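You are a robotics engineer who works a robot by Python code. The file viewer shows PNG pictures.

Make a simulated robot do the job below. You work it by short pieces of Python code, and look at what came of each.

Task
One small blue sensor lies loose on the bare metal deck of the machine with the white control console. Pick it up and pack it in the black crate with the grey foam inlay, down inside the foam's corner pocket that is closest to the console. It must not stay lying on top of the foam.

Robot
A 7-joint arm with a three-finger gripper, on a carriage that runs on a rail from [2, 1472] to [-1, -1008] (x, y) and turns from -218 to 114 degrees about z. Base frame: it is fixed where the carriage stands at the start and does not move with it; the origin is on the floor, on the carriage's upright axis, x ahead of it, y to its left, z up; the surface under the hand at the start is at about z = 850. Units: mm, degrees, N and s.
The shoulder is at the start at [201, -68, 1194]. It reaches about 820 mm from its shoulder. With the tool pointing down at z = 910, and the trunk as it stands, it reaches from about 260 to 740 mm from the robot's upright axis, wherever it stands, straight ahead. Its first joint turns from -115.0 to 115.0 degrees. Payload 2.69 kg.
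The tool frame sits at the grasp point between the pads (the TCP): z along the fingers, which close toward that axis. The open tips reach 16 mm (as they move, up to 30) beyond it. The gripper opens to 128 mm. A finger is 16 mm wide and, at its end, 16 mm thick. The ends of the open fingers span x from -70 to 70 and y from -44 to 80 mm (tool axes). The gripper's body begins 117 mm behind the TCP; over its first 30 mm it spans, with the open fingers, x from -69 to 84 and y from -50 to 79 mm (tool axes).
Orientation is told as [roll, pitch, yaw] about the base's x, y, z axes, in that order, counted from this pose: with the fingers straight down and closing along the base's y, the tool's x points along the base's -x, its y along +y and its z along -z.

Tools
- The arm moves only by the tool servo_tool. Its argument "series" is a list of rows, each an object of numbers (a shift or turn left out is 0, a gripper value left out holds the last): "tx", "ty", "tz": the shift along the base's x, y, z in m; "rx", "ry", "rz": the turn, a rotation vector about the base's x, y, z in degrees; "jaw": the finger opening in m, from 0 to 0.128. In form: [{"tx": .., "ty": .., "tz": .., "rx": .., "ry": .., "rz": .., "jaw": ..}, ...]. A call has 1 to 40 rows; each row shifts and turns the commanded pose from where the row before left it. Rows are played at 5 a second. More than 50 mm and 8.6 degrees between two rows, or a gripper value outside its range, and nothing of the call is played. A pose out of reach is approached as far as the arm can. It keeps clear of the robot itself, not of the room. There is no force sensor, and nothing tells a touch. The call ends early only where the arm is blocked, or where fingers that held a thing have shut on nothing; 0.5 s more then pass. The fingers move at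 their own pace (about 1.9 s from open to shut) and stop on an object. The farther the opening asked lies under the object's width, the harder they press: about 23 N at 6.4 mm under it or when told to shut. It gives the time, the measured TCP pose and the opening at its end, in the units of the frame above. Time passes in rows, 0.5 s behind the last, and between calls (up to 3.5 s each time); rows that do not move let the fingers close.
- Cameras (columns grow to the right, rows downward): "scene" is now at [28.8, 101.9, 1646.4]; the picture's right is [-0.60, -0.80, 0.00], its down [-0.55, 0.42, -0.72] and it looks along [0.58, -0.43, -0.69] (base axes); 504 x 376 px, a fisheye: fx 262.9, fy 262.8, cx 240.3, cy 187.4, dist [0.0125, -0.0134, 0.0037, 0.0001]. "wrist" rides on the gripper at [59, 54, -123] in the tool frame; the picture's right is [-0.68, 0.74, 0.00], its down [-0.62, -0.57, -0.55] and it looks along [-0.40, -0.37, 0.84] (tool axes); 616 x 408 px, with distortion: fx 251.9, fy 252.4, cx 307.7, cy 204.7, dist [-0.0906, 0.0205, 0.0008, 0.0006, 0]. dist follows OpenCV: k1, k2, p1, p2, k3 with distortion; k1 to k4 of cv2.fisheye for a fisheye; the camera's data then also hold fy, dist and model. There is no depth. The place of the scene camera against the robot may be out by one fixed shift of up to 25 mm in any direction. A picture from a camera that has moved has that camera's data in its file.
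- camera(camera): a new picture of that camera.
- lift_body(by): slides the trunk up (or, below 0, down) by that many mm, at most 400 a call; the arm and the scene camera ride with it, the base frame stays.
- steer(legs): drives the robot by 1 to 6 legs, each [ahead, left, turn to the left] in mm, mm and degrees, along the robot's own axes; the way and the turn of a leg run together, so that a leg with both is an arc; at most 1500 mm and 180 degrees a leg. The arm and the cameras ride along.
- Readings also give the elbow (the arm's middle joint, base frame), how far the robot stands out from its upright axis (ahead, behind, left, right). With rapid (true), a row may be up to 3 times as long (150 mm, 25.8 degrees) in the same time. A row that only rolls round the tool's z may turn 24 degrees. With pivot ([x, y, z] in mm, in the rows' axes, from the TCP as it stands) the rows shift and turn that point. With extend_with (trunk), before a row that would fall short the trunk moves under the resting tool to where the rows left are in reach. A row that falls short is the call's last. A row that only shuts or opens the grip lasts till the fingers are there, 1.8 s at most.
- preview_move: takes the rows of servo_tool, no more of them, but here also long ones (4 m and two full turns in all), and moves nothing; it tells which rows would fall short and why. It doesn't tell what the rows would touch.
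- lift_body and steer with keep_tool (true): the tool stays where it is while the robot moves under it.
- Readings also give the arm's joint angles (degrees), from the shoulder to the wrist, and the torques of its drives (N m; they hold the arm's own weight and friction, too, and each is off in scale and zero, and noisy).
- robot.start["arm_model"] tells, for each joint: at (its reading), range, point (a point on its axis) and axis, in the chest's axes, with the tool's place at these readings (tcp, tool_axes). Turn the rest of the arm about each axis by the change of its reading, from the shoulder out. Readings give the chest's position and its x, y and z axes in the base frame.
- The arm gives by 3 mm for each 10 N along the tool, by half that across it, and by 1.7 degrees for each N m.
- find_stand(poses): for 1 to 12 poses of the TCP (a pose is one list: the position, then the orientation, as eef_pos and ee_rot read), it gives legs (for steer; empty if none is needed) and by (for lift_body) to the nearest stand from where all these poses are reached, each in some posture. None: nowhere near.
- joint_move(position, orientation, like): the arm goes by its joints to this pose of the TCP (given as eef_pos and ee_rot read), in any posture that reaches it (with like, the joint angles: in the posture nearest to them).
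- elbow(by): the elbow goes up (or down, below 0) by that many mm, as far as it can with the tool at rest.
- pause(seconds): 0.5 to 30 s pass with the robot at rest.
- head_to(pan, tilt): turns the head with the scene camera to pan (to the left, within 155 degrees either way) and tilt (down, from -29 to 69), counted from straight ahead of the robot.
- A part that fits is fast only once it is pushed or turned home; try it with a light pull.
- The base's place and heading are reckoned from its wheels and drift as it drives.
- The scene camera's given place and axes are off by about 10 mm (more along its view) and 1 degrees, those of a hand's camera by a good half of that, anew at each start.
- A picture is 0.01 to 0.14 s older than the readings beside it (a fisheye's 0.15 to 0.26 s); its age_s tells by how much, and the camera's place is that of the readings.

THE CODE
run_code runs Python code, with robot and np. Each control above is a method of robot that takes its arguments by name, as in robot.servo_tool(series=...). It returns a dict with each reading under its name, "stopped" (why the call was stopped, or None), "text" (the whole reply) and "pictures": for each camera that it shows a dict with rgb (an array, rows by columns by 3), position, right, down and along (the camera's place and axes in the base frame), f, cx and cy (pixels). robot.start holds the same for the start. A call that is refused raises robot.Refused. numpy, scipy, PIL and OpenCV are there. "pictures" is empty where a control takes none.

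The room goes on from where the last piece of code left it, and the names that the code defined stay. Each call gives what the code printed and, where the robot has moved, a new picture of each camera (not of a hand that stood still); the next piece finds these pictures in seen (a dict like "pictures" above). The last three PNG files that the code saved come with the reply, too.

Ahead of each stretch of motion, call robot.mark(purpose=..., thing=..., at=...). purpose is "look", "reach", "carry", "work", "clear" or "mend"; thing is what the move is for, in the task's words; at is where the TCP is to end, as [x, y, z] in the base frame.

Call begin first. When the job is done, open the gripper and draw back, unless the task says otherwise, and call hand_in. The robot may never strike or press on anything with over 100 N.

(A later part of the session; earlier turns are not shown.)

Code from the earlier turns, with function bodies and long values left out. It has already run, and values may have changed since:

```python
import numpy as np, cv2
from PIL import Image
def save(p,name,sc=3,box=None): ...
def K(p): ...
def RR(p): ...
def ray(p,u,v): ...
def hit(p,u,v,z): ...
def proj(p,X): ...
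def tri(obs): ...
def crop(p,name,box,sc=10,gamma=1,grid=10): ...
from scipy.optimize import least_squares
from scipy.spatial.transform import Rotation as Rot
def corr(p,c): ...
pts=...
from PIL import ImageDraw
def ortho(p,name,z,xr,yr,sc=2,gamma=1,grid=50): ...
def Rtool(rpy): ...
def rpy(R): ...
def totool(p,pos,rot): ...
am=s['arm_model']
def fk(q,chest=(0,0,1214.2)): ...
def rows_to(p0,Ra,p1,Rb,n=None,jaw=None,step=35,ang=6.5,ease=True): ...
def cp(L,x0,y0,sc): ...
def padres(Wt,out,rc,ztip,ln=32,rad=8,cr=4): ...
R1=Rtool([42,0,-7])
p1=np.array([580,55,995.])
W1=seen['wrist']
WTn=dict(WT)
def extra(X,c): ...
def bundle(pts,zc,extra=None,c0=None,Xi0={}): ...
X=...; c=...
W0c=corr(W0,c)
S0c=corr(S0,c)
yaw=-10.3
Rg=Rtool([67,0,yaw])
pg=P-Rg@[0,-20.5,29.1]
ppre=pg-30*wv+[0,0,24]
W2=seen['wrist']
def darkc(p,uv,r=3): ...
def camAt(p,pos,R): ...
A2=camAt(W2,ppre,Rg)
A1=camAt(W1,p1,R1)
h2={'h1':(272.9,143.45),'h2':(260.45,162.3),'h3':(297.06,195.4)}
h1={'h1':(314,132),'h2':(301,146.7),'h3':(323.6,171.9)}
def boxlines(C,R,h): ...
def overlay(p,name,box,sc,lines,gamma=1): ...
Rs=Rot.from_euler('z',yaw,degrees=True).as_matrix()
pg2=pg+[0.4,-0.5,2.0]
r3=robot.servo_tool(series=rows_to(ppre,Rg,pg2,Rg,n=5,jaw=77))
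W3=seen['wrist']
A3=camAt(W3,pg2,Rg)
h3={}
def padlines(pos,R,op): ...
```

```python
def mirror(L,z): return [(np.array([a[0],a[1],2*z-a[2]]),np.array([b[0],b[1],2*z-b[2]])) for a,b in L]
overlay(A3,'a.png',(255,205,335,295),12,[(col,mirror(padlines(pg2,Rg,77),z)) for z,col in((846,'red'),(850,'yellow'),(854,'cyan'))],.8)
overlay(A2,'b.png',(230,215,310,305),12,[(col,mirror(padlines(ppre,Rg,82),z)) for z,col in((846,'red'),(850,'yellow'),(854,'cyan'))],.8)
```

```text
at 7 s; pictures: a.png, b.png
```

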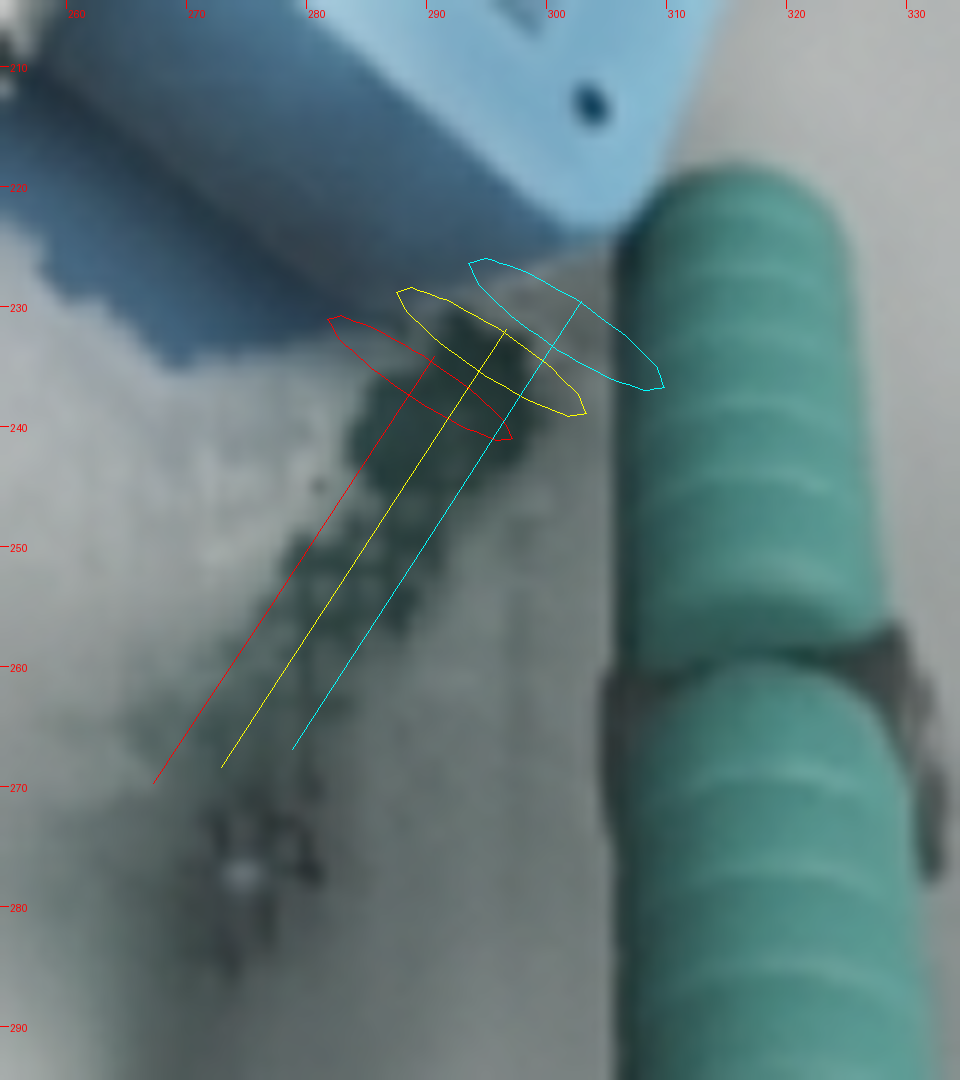

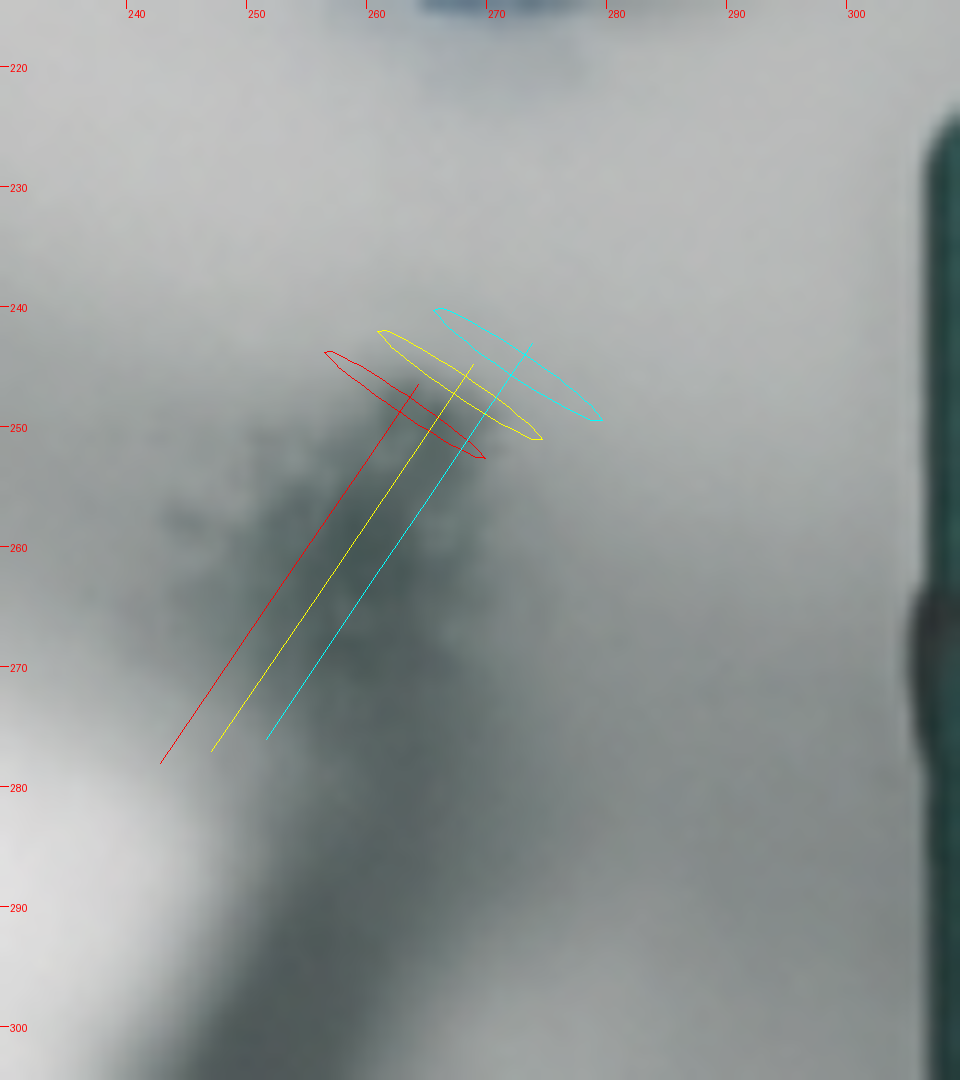

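```python
pg3=pg2+[0.3,1,-3.5]
r4=robot.servo_tool(series=[dict(tx=.0003,ty=.001,tz=-.002,jaw=.072),dict(tz=-.0015,jaw=.068),dict(jaw=.057),dict()])
print(r4['text'])
```

```text
time: 12.6
eef_pos: [625.5, 125.8, 890.0]
ee_rot: [67.1, 0.2, -10.2]
grip_width: 65.0
joint angles: [10.9, 4.2, 82.4, 84.1, 56.4, 81.5, -98.8]
joint torques: [0.08, 0.14, -15.77, -1.97, 0.51, 1.75, 0.05]
elbow: [491.1, -107.0, 1218.7]
joints allow a turn about the tool's z of: [270.0, -70.0]
trunk travel left (down, up): [-831.0, 159.0]
robot x, y, heading: [-0.5, -1.0, 0.0]
stands out: [674.0, 218.0, 1682.0, 1219.0]
chest position: [0.2, 0.2, 1214.2]
chest axes: [[1.0, 0.0, 0.0], [0.0, 1.0, 0.0], [0.0, 0.0, 1.0]]
head pan, tilt: [-37.0, 43.8]
at 13 s; pictures: scene, wrist
```

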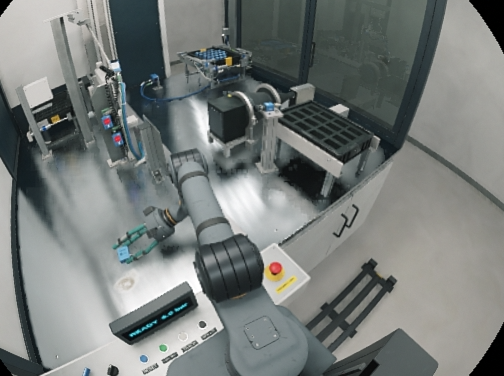

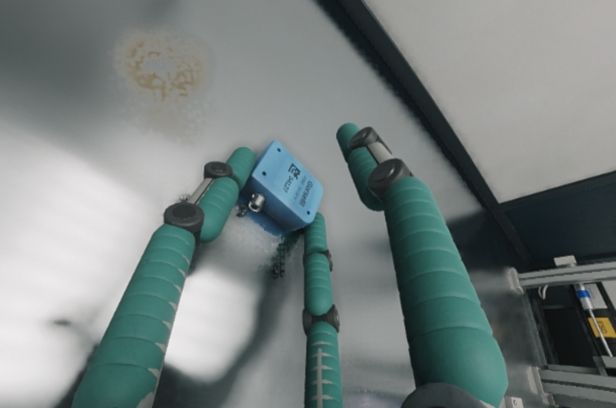

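```python
W4=seen['wrist'];A4=camAt(W4,pg3,Rg)
h4={}
for k in h2:
    pr=proj(A4,X[k])[0];h4[k]=darkc(W4,pr);print(k,pr,np.array(h4[k]),hit(A4,*h4[k],869.5))
overlay(A4,'a.png',(200,105,400,265),6,[('red',boxlines(np.array([628.3,148.1,859.7]),Rs,[27.5,20.8,9.8])),('yellow',padlines(pg3,Rg,65))],.7)
def path_rows(poses,jaw=None):
    rows=[]
    for (a,Ra),(b,Rb) in zip(poses[:-1],poses[1:]): rows+=rows_to(a,Ra,b,Rb,n=1,jaw=jaw)
    return rows
def bez(Ps,t):
    Ps=[np.array(p,float) for p in Ps]
    while len(Ps)>1: Ps=[a*(1-t)+b*t for a,b in zip(Ps[:-1],Ps[1:])]
    return Ps[0]
sm=lambda t:(lambda x:x*x*(3-2*x))(np.clip(t,0,1))
def ik(pos,R,q0,chest=(0,0,1214.2)):
    rg=np.array(am['range'])
    def f(q):
        p,Rq,_=fk(q,chest);return np.r_[p-pos,5*Rot.from_matrix(Rq@R.T).as_rotvec(degrees=True),.05*(q-q0),.05*q[1]]
    o=least_squares(f,np.clip(q0,rg[:,0]+.1,rg[:,1]-.1),bounds=(rg[:,0],rg[:,1]));return o.x,np.linalg.norm(o.fun[:6])
for yb in(-500,-600,-700,-800):
    for z in(1085,1180):
        print(yb,z,ik(np.array([474,-758,z]),Rtool([-15,0,180]),np.array([20,0,10,90,-40,110,110.]),(0,yb,1214.2)))
```

```text
h1 [276.9 148.4] [278.5 149.6] [611.7 165.4 869.5]
h2 [262.5 171.9] [263.8 173.2] [606.7 139.3 869.5]
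h3 [306.4 210.2] [307.9 212.3] [648.5 131.8 869.5]
-500 1085 (array([ 33.1,   7.8,  26.6,  96.9, -10.1,  79. , 110.8]), np.float64(0.0564690346068396))
-500 1180 (array([ 34.9,   5.2,  21.5,  81.4, -21.7, 105.2, 105.1]), np.float64(0.01712892847535552))
-600 1085 (array([ 23.9,   7.7,  16.9, 113.3,  -4. ,  69. , 120.6]), np.float64(0.0835783074874306))
-600 1180 (array([ 25.6,   5.3,  10.1,  98.3, -15.8,  95.4, 117.1]), np.float64(0.041009243472479))
-700 1085 (array([ 12.9,   7.1,  10.1, 123.5,   1. ,  62. , 131.7]), np.float64(0.10172262086459076))
-700 1180 (array([ 14.4,   4.9,   2.4, 108.3, -11.6,  89.2, 130. ]), np.float64(0.06104728326393639))
-800 1085 (array([  0.3,   6.2,   6.8, 128.1,   4.9,  56.8, 144.5]), np.float64(0.11573132949981328))
-800 1180 (array([  1.5,   4.3,  -1.3, 112.5,  -8.5,  84.3, 144.4]), np.float64(0.07693154851368961))
at 13 s; pictures: a.png
```

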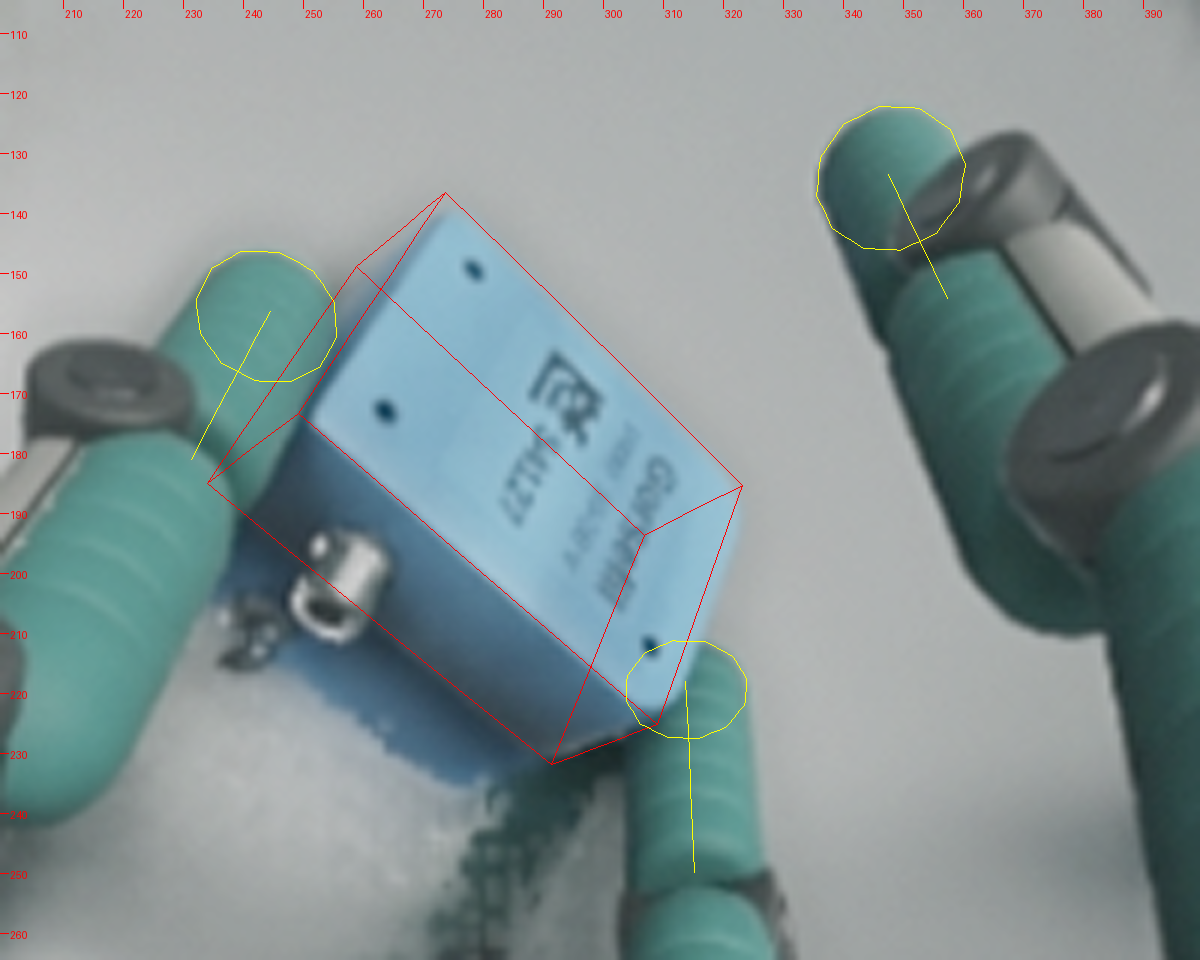

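```python
print('wall foot',hit(S0c,400,148,850),hit(S0c,385,156,850))
def trap(n,i0,i1,ramp=3):
    w=np.zeros(n)
    for i in range(i0,i1): w[i]=min(1,(i-i0+1)/(ramp+1),(i1-i)/(ramp+1))
    return np.r_[0,np.cumsum(w)/w.sum()]
n=29;p5=np.array([474,45,1190.])
tp=trap(n,0,n);tt=trap(n,1,n);tsn=trap(n,2,n,2)
poses=[(bez([pg3,pg3+[0,0,130],[540,75,1170],p5],tp[i]),Rtool([67-52*tt[i],0,yaw*(1-tt[i])])@Rot.from_euler('z',180*tsn[i],degrees=True).as_matrix()) for i in range(n+1)]
rows=path_rows(poses);R5=poses[-1][1]
print(max(np.linalg.norm([r['rx'],r['ry'],r['rz']]) for r in rows),rpy(R5))
pv=robot.preview_move(series=rows)['text'];print(pv)
if pv.startswith('every row'):
    robot.mark(purpose='carry',thing='small blue sensor',at=[474,-758,1080])
    r5=robot.servo_tool(series=rows);print(r5['text'])
```

```text
wall foot [  348.2 -1362.4   850. ] [  370.5 -1186.6   850. ]
7.322698883507066 [-15.   0. 180.]
every row is in reach
time: 21.0
eef_pos: [473.8, 45.8, 1191.5]
ee_rot: [-15.2, 0.0, 179.8]
grip_width: 65.0
joint angles: [-10.2, 22.5, -0.4, 108.9, -11.0, 89.6, 137.1]
joint torques: [-0.4, -0.11, -7.55, -5.6, 0.47, 0.38, 0.06]
elbow: [246.7, 22.1, 1497.9]
joints allow a turn about the tool's z of: [40.0, -340.0]
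trunk travel left (down, up): [-831.0, 159.0]
robot x, y, heading: [-0.5, -1.0, 0.0]
stands out: [557.0, 218.0, 1682.0, 1219.0]
chest position: [0.1, 0.2, 1214.2]
chest axes: [[1.0, 0.0, 0.0], [0.0, 1.0, 0.0], [0.0, 0.0, 1.0]]
head pan, tilt: [-37.0, 43.8]
at 21 s; pictures: scene, wrist
```

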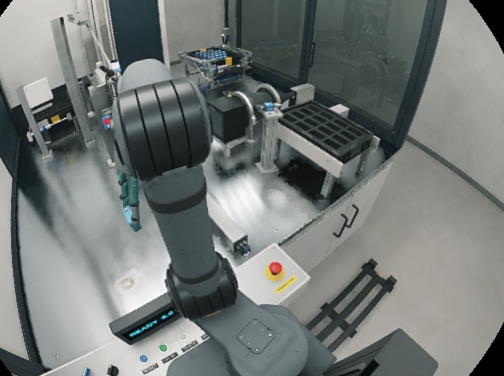

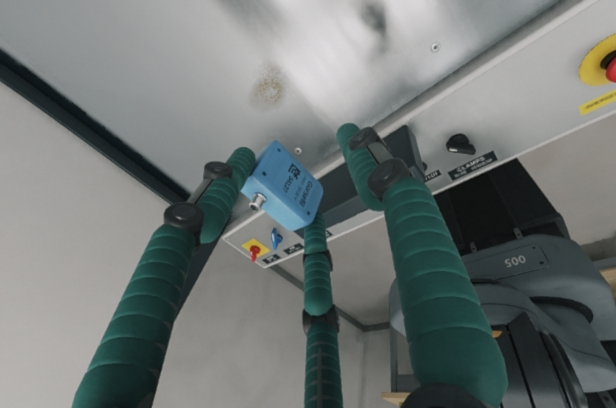

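```python
W5=seen['wrist'];print([np.array(darkc(W5,h4[k]))-h4[k] for k in h4])
robot.mark(purpose='carry',thing='small blue sensor',at=[474,-758,1080])
r6=robot.steer(legs=[[0,-780,0]]);print(r6['text'])
```

```text
[array([-0.,  0.]), array([0. , 0.1]), array([0.2, 0.3])]
time: 25.8
eef_pos: [472.5, -741.6, 1189.9]
ee_rot: [-15.1, 0.0, 180.0]
grip_width: 65.0
joint angles: [-10.5, 22.4, -0.4, 108.9, -11.2, 89.5, 137.3]
joint torques: [-0.04, 0.25, -7.58, -5.55, 0.42, 0.17, 0.07]
elbow: [243.0, -766.6, 1502.3]
trunk travel left (down, up): [-831.0, 159.0]
robot x, y, heading: [-2.0, -788.7, -0.3]
stands out: [558.0, 219.0, 2470.0, 430.0]
chest position: [-0.3, -788.2, 1214.3]
chest axes: [[1.0, 0.0001, -0.0001], [-0.0001, 1.0, -0.0007], [0.0001, 0.0007, 1.0]]
head pan, tilt: [-37.0, 43.8]
at 26 s; pictures: scene, wrist
```

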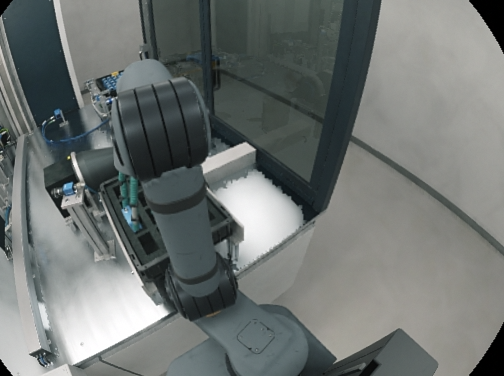

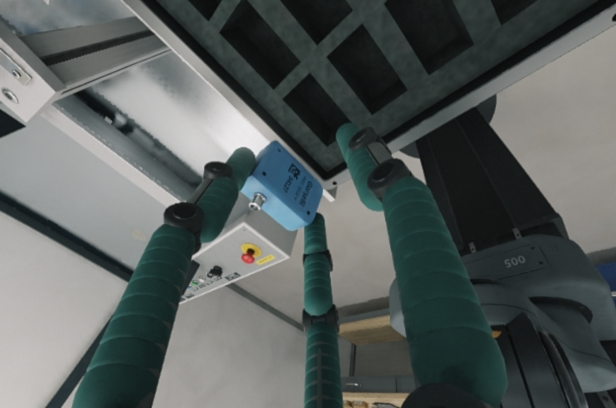

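```python
def avg(cam,n=4):
    ps=[robot.camera(camera=cam)['pictures'][cam] for _ in range(n)]
    q=dict(ps[-1]);q['rgb']=np.mean([p['rgb'] for p in ps],0).astype(np.float32);return q
W6=avg('wrist');S6=avg('scene')
crop(W6,'a.png',(170,0,500,210),5,.45)
crop(S6,'b.png',(90,150,250,320),7,.55)
p6=np.array([473.3,-742.5,1190]);A6=camAt(W6,p6,R5)
print(A6['position'],corr(W6,c)['position'])
ortho(A6,'c.png',1049,(370,630),(-960,-640),4,.45,20)
```

```text
[ 527.5 -828.2 1302.4] [ 527.  -829.8 1302.5]
code5:8: RuntimeWarning: invalid value encountered in power
  im=(255*(im/255.)**gamma).astype(np.uint8)
code5:8: RuntimeWarning: invalid value encountered in cast
  im=(255*(im/255.)**gamma).astype(np.uint8)
at 29 s; pictures: a.png, b.png, c.png
```

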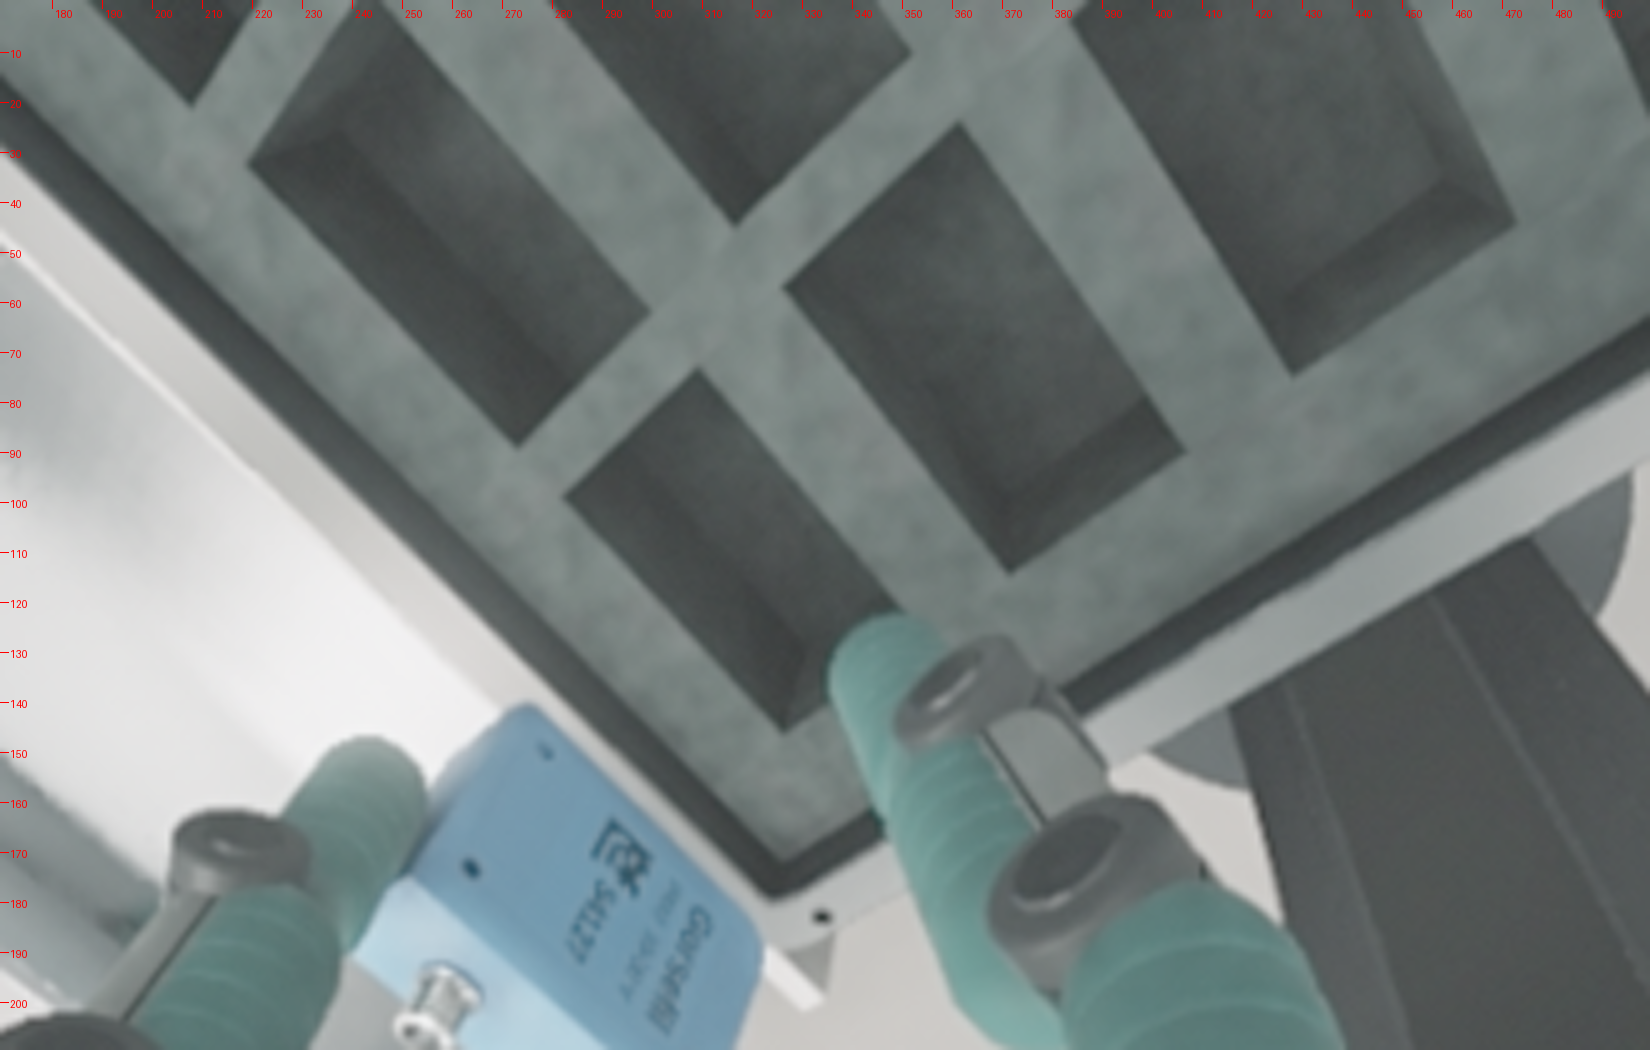

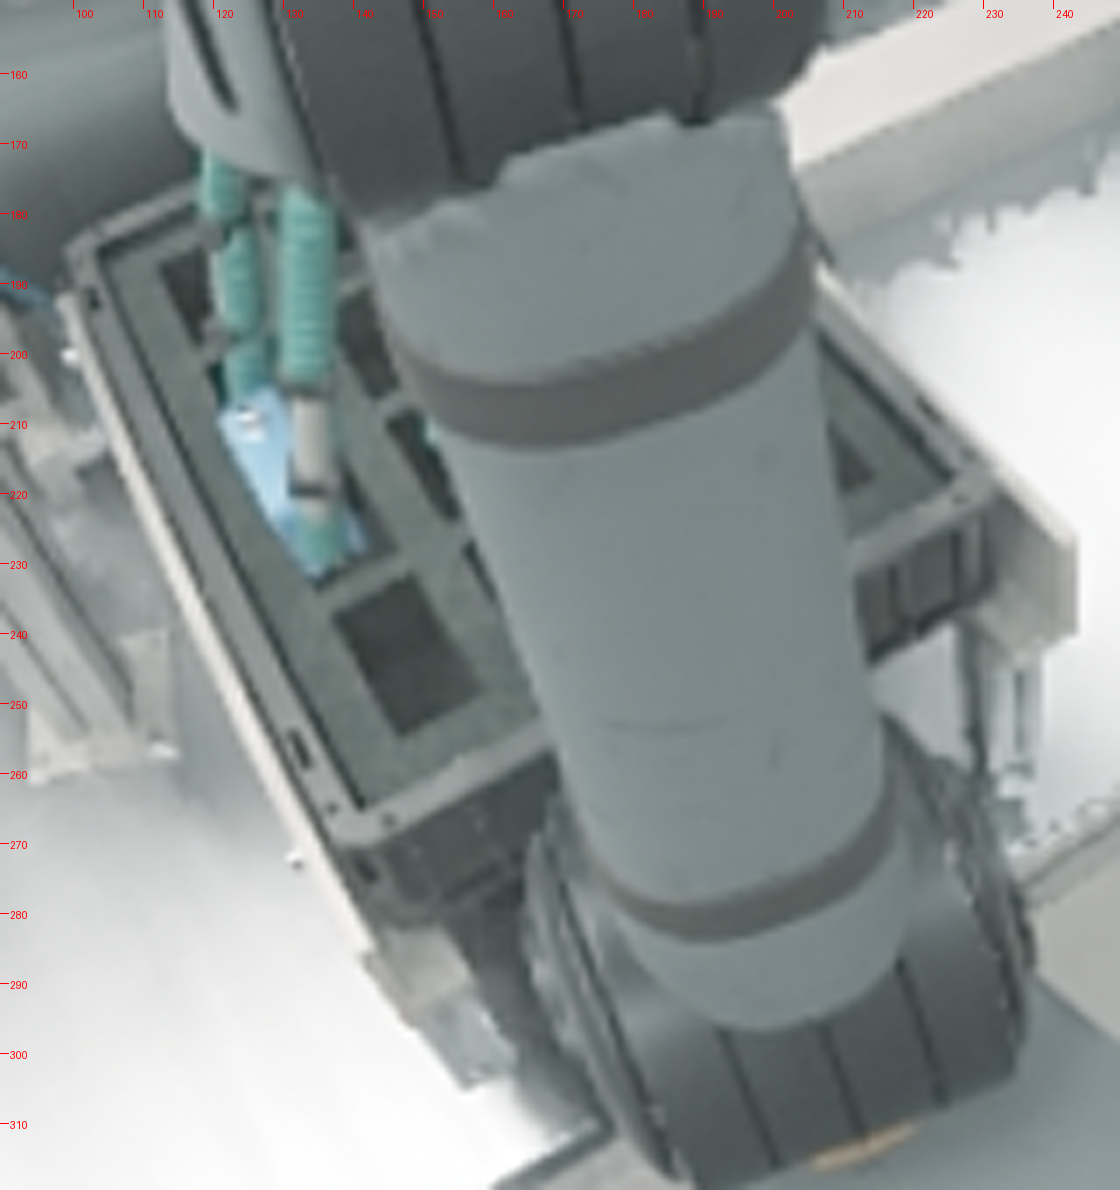

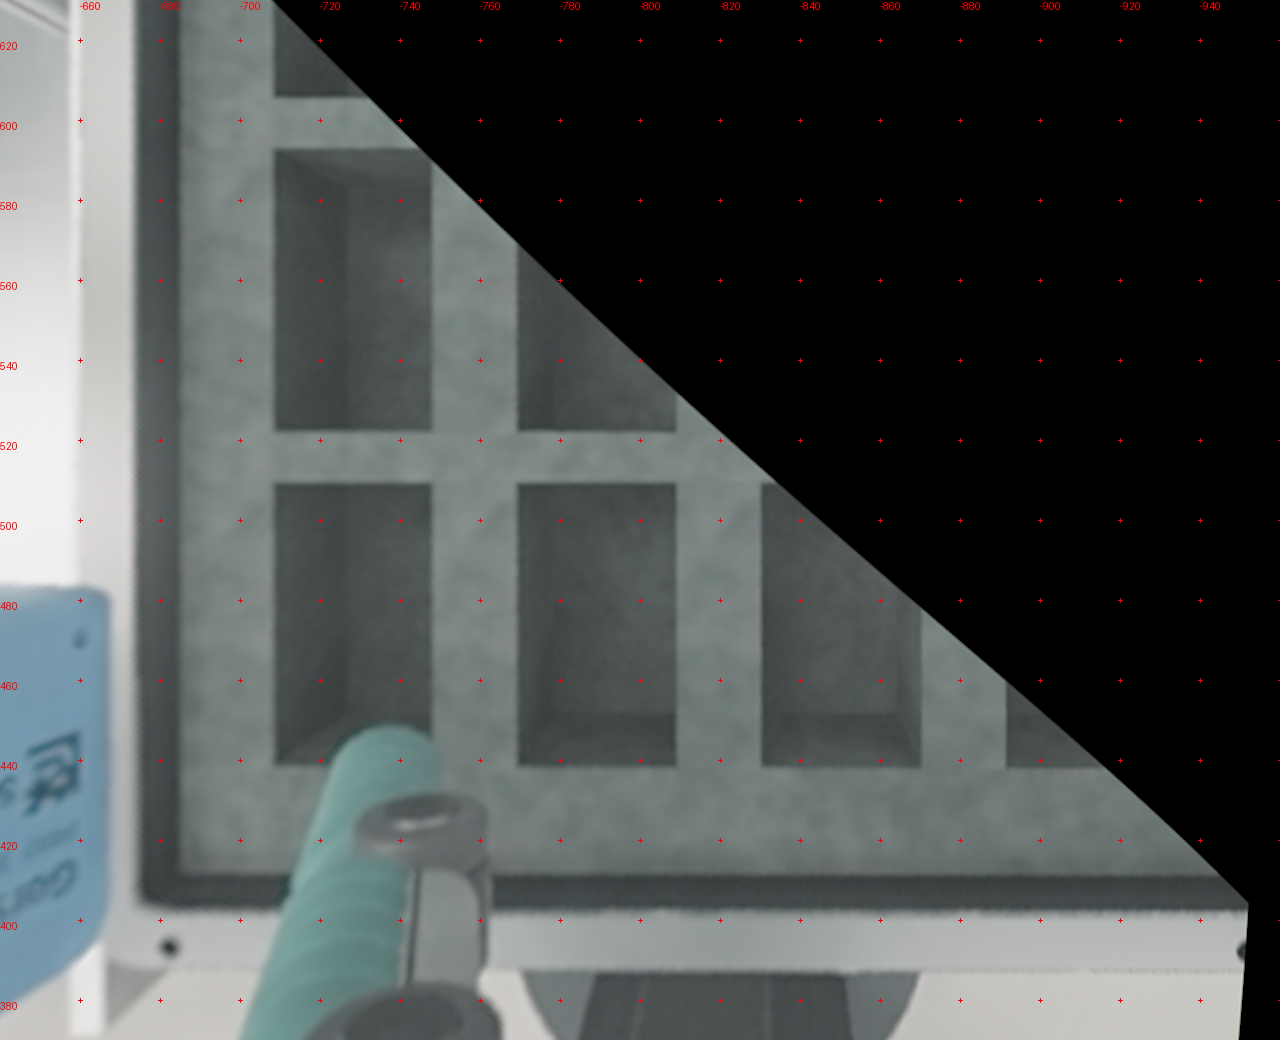

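```python
Ct=Rg.T@(np.array([629.3,147.6,859.5])-pg3);Rst=Rg.T@Rs;print(Ct)
Rp=Rtool([-20,0,180])
pk=np.array([474,-728.2])
tipz=(Rp@[0,-20.3,29.2])[2]
pp=np.r_[pk-(Rp@Ct)[:2],1055-tipz];print(pp,'sensor centre',pp+Rp@Ct,'third',pp+Rp@[0,40.5,29.2])
p7=pp+[0,0,34]
robot.mark(purpose='carry',thing='small blue sensor',at=[float(v) for v in pp])
r7=robot.servo_tool(series=rows_to(p6,R5,p7,Rp,n=6));print(p7,r7['text'])
```

```text
[ -0.5 -19.3  33.2]
[ 474.5 -757.7 1075.5] sensor centre [ 474.  -728.2 1050.9] third [ 474.5 -785.8 1034.2]
[ 474.5 -757.7 1109.5] time: 31.5
eef_pos: [474.6, -758.5, 1110.6]
ee_rot: [-19.8, 0.1, 179.9]
grip_width: 65.0
joint angles: [-8.7, 27.3, 7.4, 122.3, 3.2, 69.0, 129.4]
joint torques: [-0.48, 0.04, -8.53, -4.71, 0.49, 0.52, 0.09]
elbow: [281.4, -787.4, 1496.0]
joints allow a turn about the tool's z of: [50.0, -330.0]
trunk travel left (down, up): [-831.0, 159.0]
robot x, y, heading: [-2.0, -789.1, -0.3]
stands out: [558.0, 219.0, 2471.0, 430.0]
chest position: [0.5, -789.6, 1214.0]
chest axes: [[1.0, 0.0, 0.0], [0.0, 1.0, 0.0], [0.0, 0.0, 1.0]]
head pan, tilt: [-37.0, 43.8]
at 32 s; pictures: scene, wrist
```

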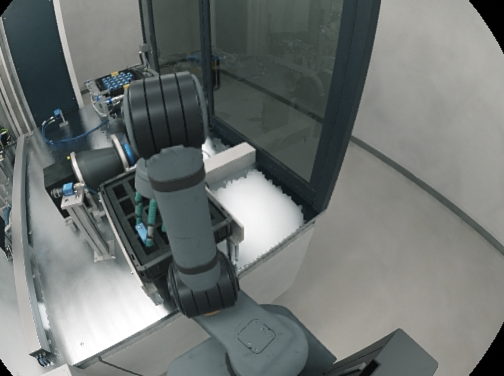

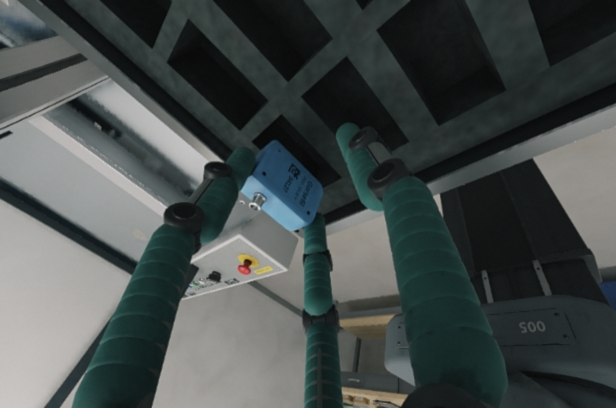

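```python
W7=seen['wrist'];A7=camAt(W7,p7,Rp)
print(A7['position'],corr(W7,c)['position'],[np.array(darkc(W7,h4[k]))-h4[k] for k in h4])
def edges(p,z,axis,fixed,guess):
    g=p['rgb'].astype(np.float32).mean(2);out=[]
    for e in guess:
        t=np.arange(e-6,e+6,.1);o=np.linspace(*fixed,30);T,O=np.meshgrid(t,o)
        Pq=np.c_[T.ravel(),O.ravel()] if axis==0 else np.c_[O.ravel(),T.ravel()]
        uv=proj(p,np.c_[Pq,np.full(len(Pq),z)]).reshape(*T.shape,2).astype(np.float32)
        pr=cv2.remap(g,uv[...,0],uv[...,1],cv2.INTER_CUBIC).mean(0)
        from scipy.ndimage import gaussian_filter1d as gf
        out.append(t[np.abs(gf(pr,5,order=1)).argmax()])
    return np.array(out)
for A in(A6,A7,corr(W6,c),corr(W7,c)):
    print(edges(A,1049,0,(-803,-795),[438.5,509.5]),edges(A,1049,0,(-735,-715),[522.5,593]),edges(A,1049,1,(530,560),[-708.5,-748]),edges(A,1049,1,(490,505),[-769.3,-809,-830,-870]))
ortho(A7,'c.png',1049,(390,630),(-900,-640),4,.45,20)
```

```text
[ 528.7 -852.9 1214. ] [ 527.4 -853.6 1215. ] [array([0.6, 0.7]), array([-0. ,  0.1]), array([0.1, 0.1])]
[438.2 509.5] [522.1 593.1] [-708.2 -748. ] [-769.1 -809.1 -830.1 -876. ]
[437.4 509.3] [522.  593.2] [-707.5 -747.5] [-768.5 -808.9 -829.9 -871.8]
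[438.2 509.5] [522.3 593.3] [-709.4 -749.3] [-770.2 -810.3 -831.3 -876. ]
[437.1 509.1] [521.9 593.5] [-708.2 -748.2] [-769.5 -809.9 -831.  -873.1]
at 32 s; pictures: c.png
```

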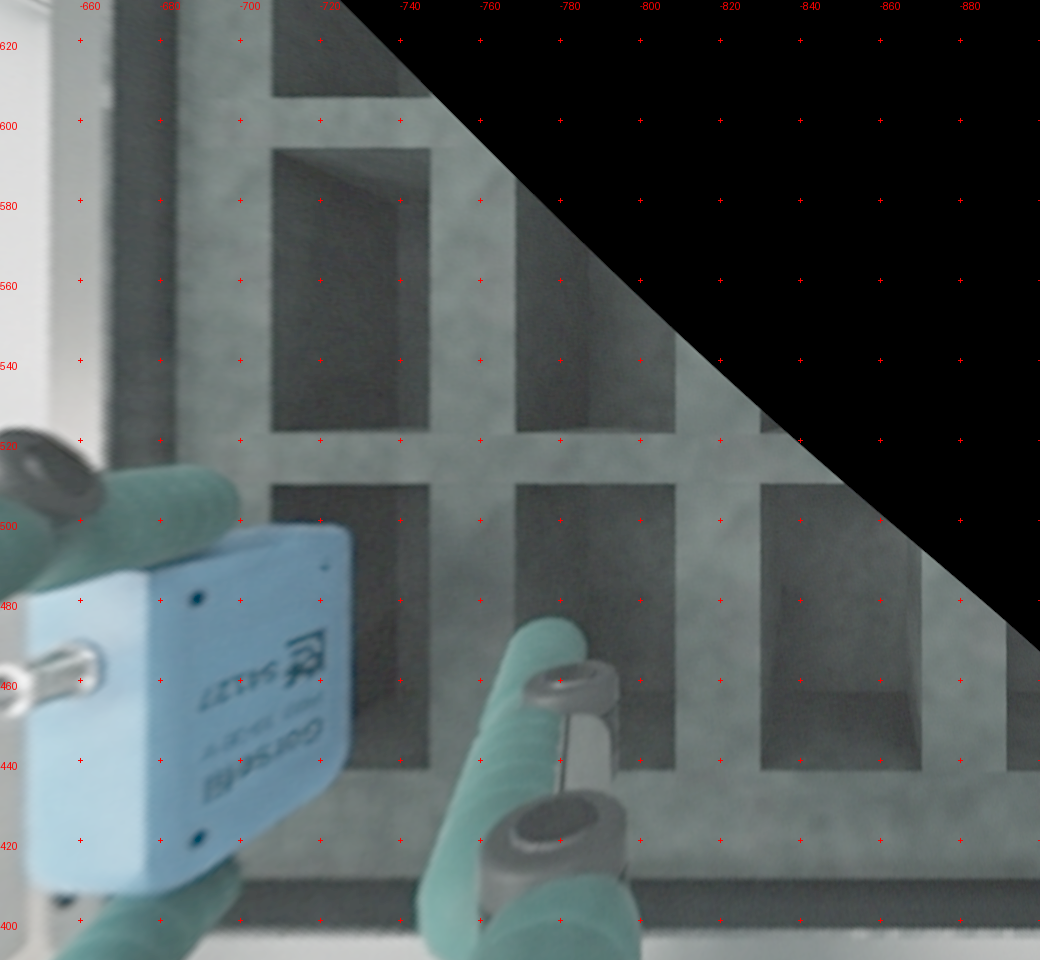

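```python
p8=p7+[0.3,-1,-32.7]
robot.mark(purpose='carry',thing='small blue sensor',at=[float(v) for v in p8])
r8=robot.servo_tool(series=rows_to(p7,Rp,p8,Rp,n=5));print(p8,r8['text'])
```

```text
[ 474.8 -758.7 1076.8] time: 33.1
eef_pos: [474.5, -758.0, 1076.5]
ee_rot: [-20.0, 0.0, 180.0]
grip_width: 65.0
joint angles: [-9.5, 28.8, 11.8, 125.8, 8.0, 60.5, 127.7]
joint torques: [-0.52, 0.29, -9.13, -3.9, 0.56, 0.41, 0.05]
elbow: [301.7, -793.0, 1488.6]
joints allow a turn about the tool's z of: [50.0, -320.0]
trunk travel left (down, up): [-831.0, 159.0]
robot x, y, heading: [-2.0, -789.1, -0.3]
stands out: [559.0, 219.0, 2471.0, 430.0]
chest position: [0.7, -789.7, 1214.0]
chest axes: [[1.0, 0.0, -0.0002], [0.0, 1.0, 0.0], [0.0002, 0.0, 1.0]]
head pan, tilt: [-37.0, 43.8]
at 33 s; pictures: scene, wrist
```

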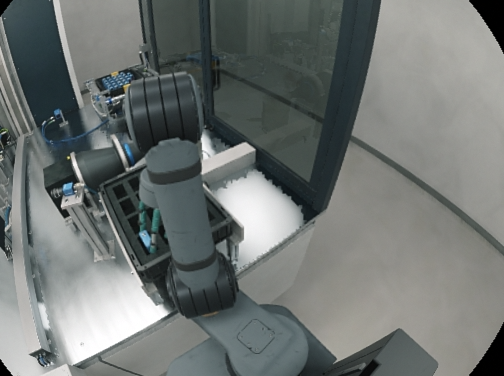

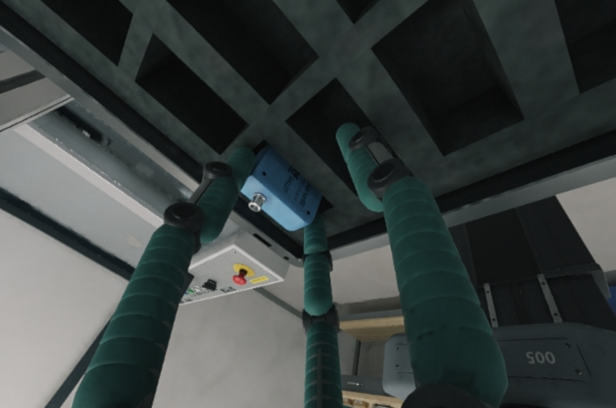

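```python
p9=p8+[0,-25,115]
robot.mark(purpose='clear',thing='small blue sensor',at=[float(v) for v in p9])
r9=robot.servo_tool(series=[dict(jaw=.071)]);print(r9['text'])
```

```text
time: 34.1
eef_pos: [474.3, -757.8, 1076.9]
ee_rot: [-19.9, 0.0, 180.0]
grip_width: 71.3
joint angles: [-9.5, 28.8, 11.7, 125.8, 7.9, 60.5, 127.8]
joint torques: [0.16, 0.11, -8.86, -4.11, 0.48, 0.48, 0.0]
elbow: [301.7, -793.0, 1488.6]
joints allow a turn about the tool's z of: [50.0, -320.0]
trunk travel left (down, up): [-831.0, 159.0]
robot x, y, heading: [-2.0, -789.1, -0.3]
stands out: [559.0, 219.0, 2471.0, 430.0]
chest position: [0.5, -789.6, 1214.0]
chest axes: [[1.0, 0.0, 0.0], [0.0, 1.0, 0.0], [0.0, 0.0, 1.0]]
head pan, tilt: [-37.0, 43.8]
at 34 s; pictures: scene, wrist
```

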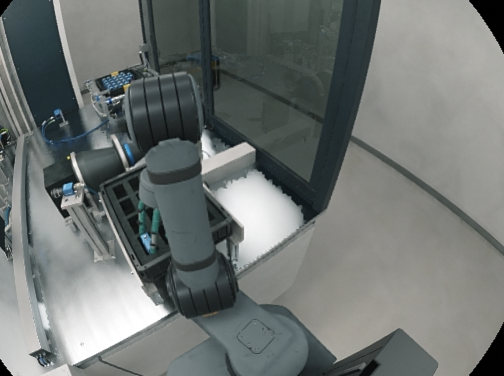

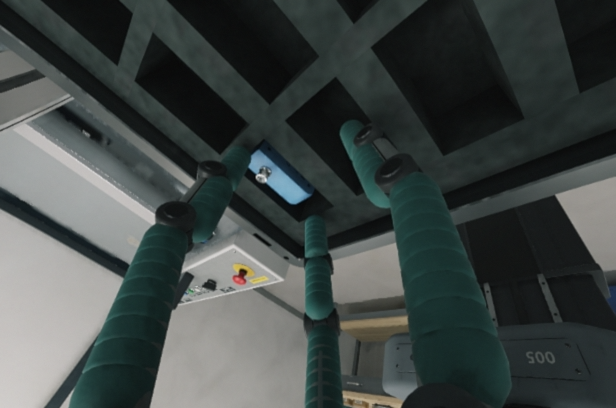

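```python
p9=p8+[0,-15,120]
robot.mark(purpose='clear',thing='small blue sensor',at=[float(v) for v in p9])
rows=rows_to(p8,Rp,p9,Rp,n=8)
for r in rows[5:]: r['jaw']=.128
r10=robot.servo_tool(series=rows);print(r10['text'])
W10=robot.camera(camera='wrist')['pictures']['wrist'];A10=camAt(W10,p9,Rp)
Rv=Rot.from_euler('x',90,degrees=True).as_matrix()
ortho(A10,'c.png',1052,(390,630),(-900,-640),4,.55,20)
crop(robot.camera(camera='scene')['pictures']['scene'],'b.png',(90,150,250,320),6,.6)
```

```text
time: 36.1
eef_pos: [476.3, -773.3, 1198.4]
ee_rot: [-20.1, -0.1, 179.7]
grip_width: 127.7
joint angles: [-3.6, 22.9, 1.5, 106.7, -9.5, 95.0, 127.6]
joint torques: [0.31, -0.19, -7.29, -5.25, 0.64, 0.46, 0.01]
elbow: [255.5, -791.1, 1500.9]
joints allow a turn about the tool's z of: [50.0, -330.0]
trunk travel left (down, up): [-831.0, 159.0]
robot x, y, heading: [-2.0, -789.1, -0.3]
stands out: [559.0, 219.0, 2471.0, 430.0]
chest position: [0.4, -789.6, 1214.0]
chest axes: [[1.0, 0.0, 0.0001], [0.0, 1.0, 0.0], [-0.0001, 0.0, 1.0]]
head pan, tilt: [-37.0, 43.8]
at 36 s; pictures: scene, wrist, c.png, b.png
```

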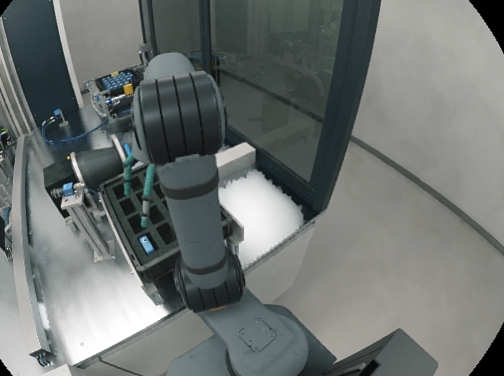

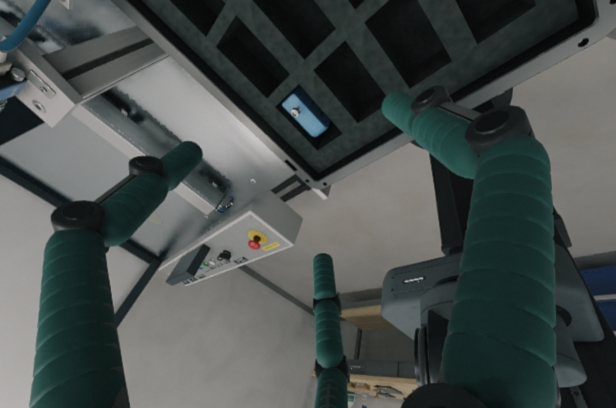

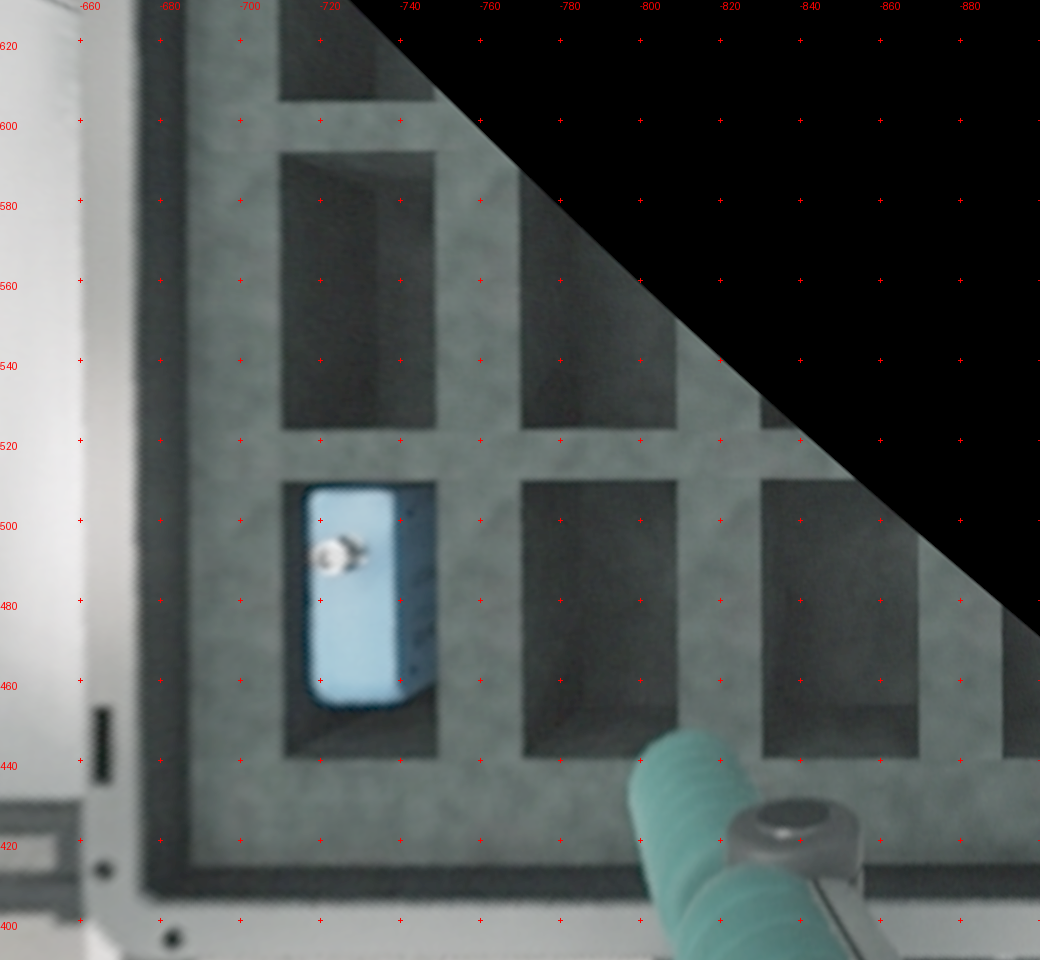

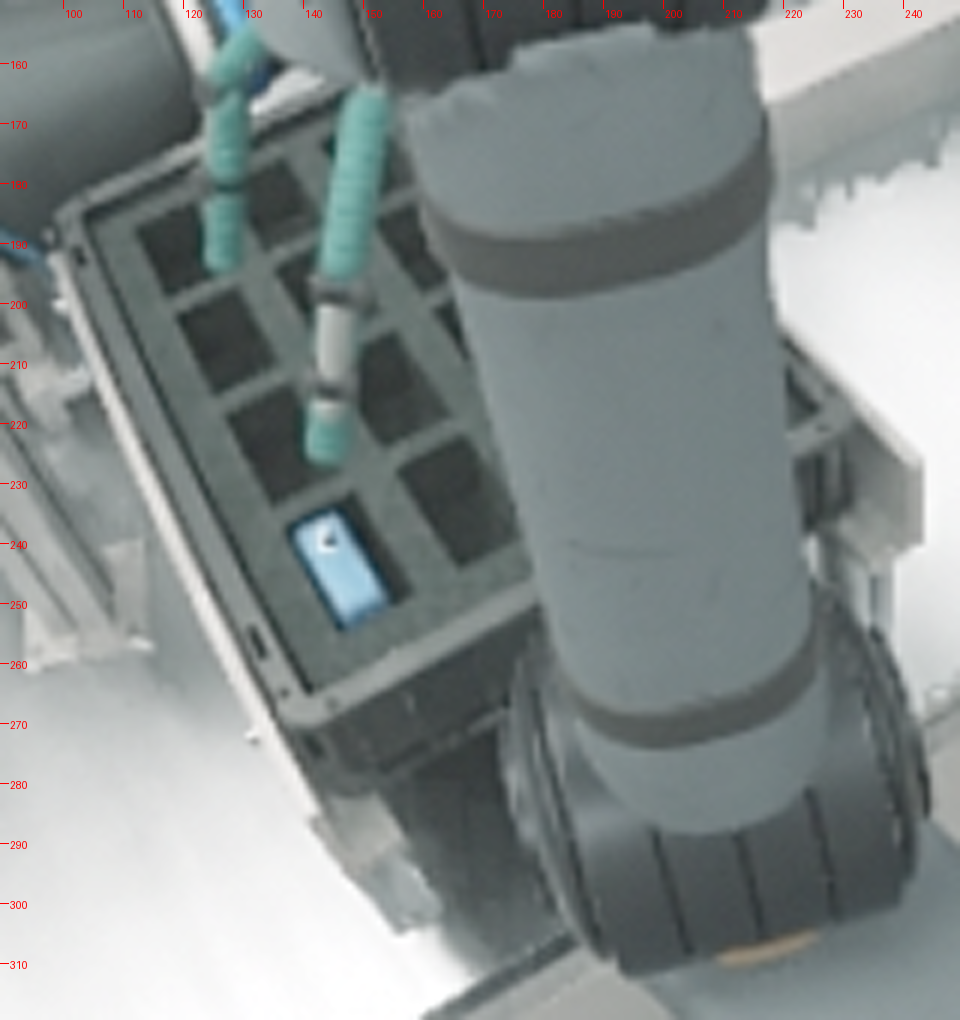

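Request:
hand_in()

```text
Handed in.
```

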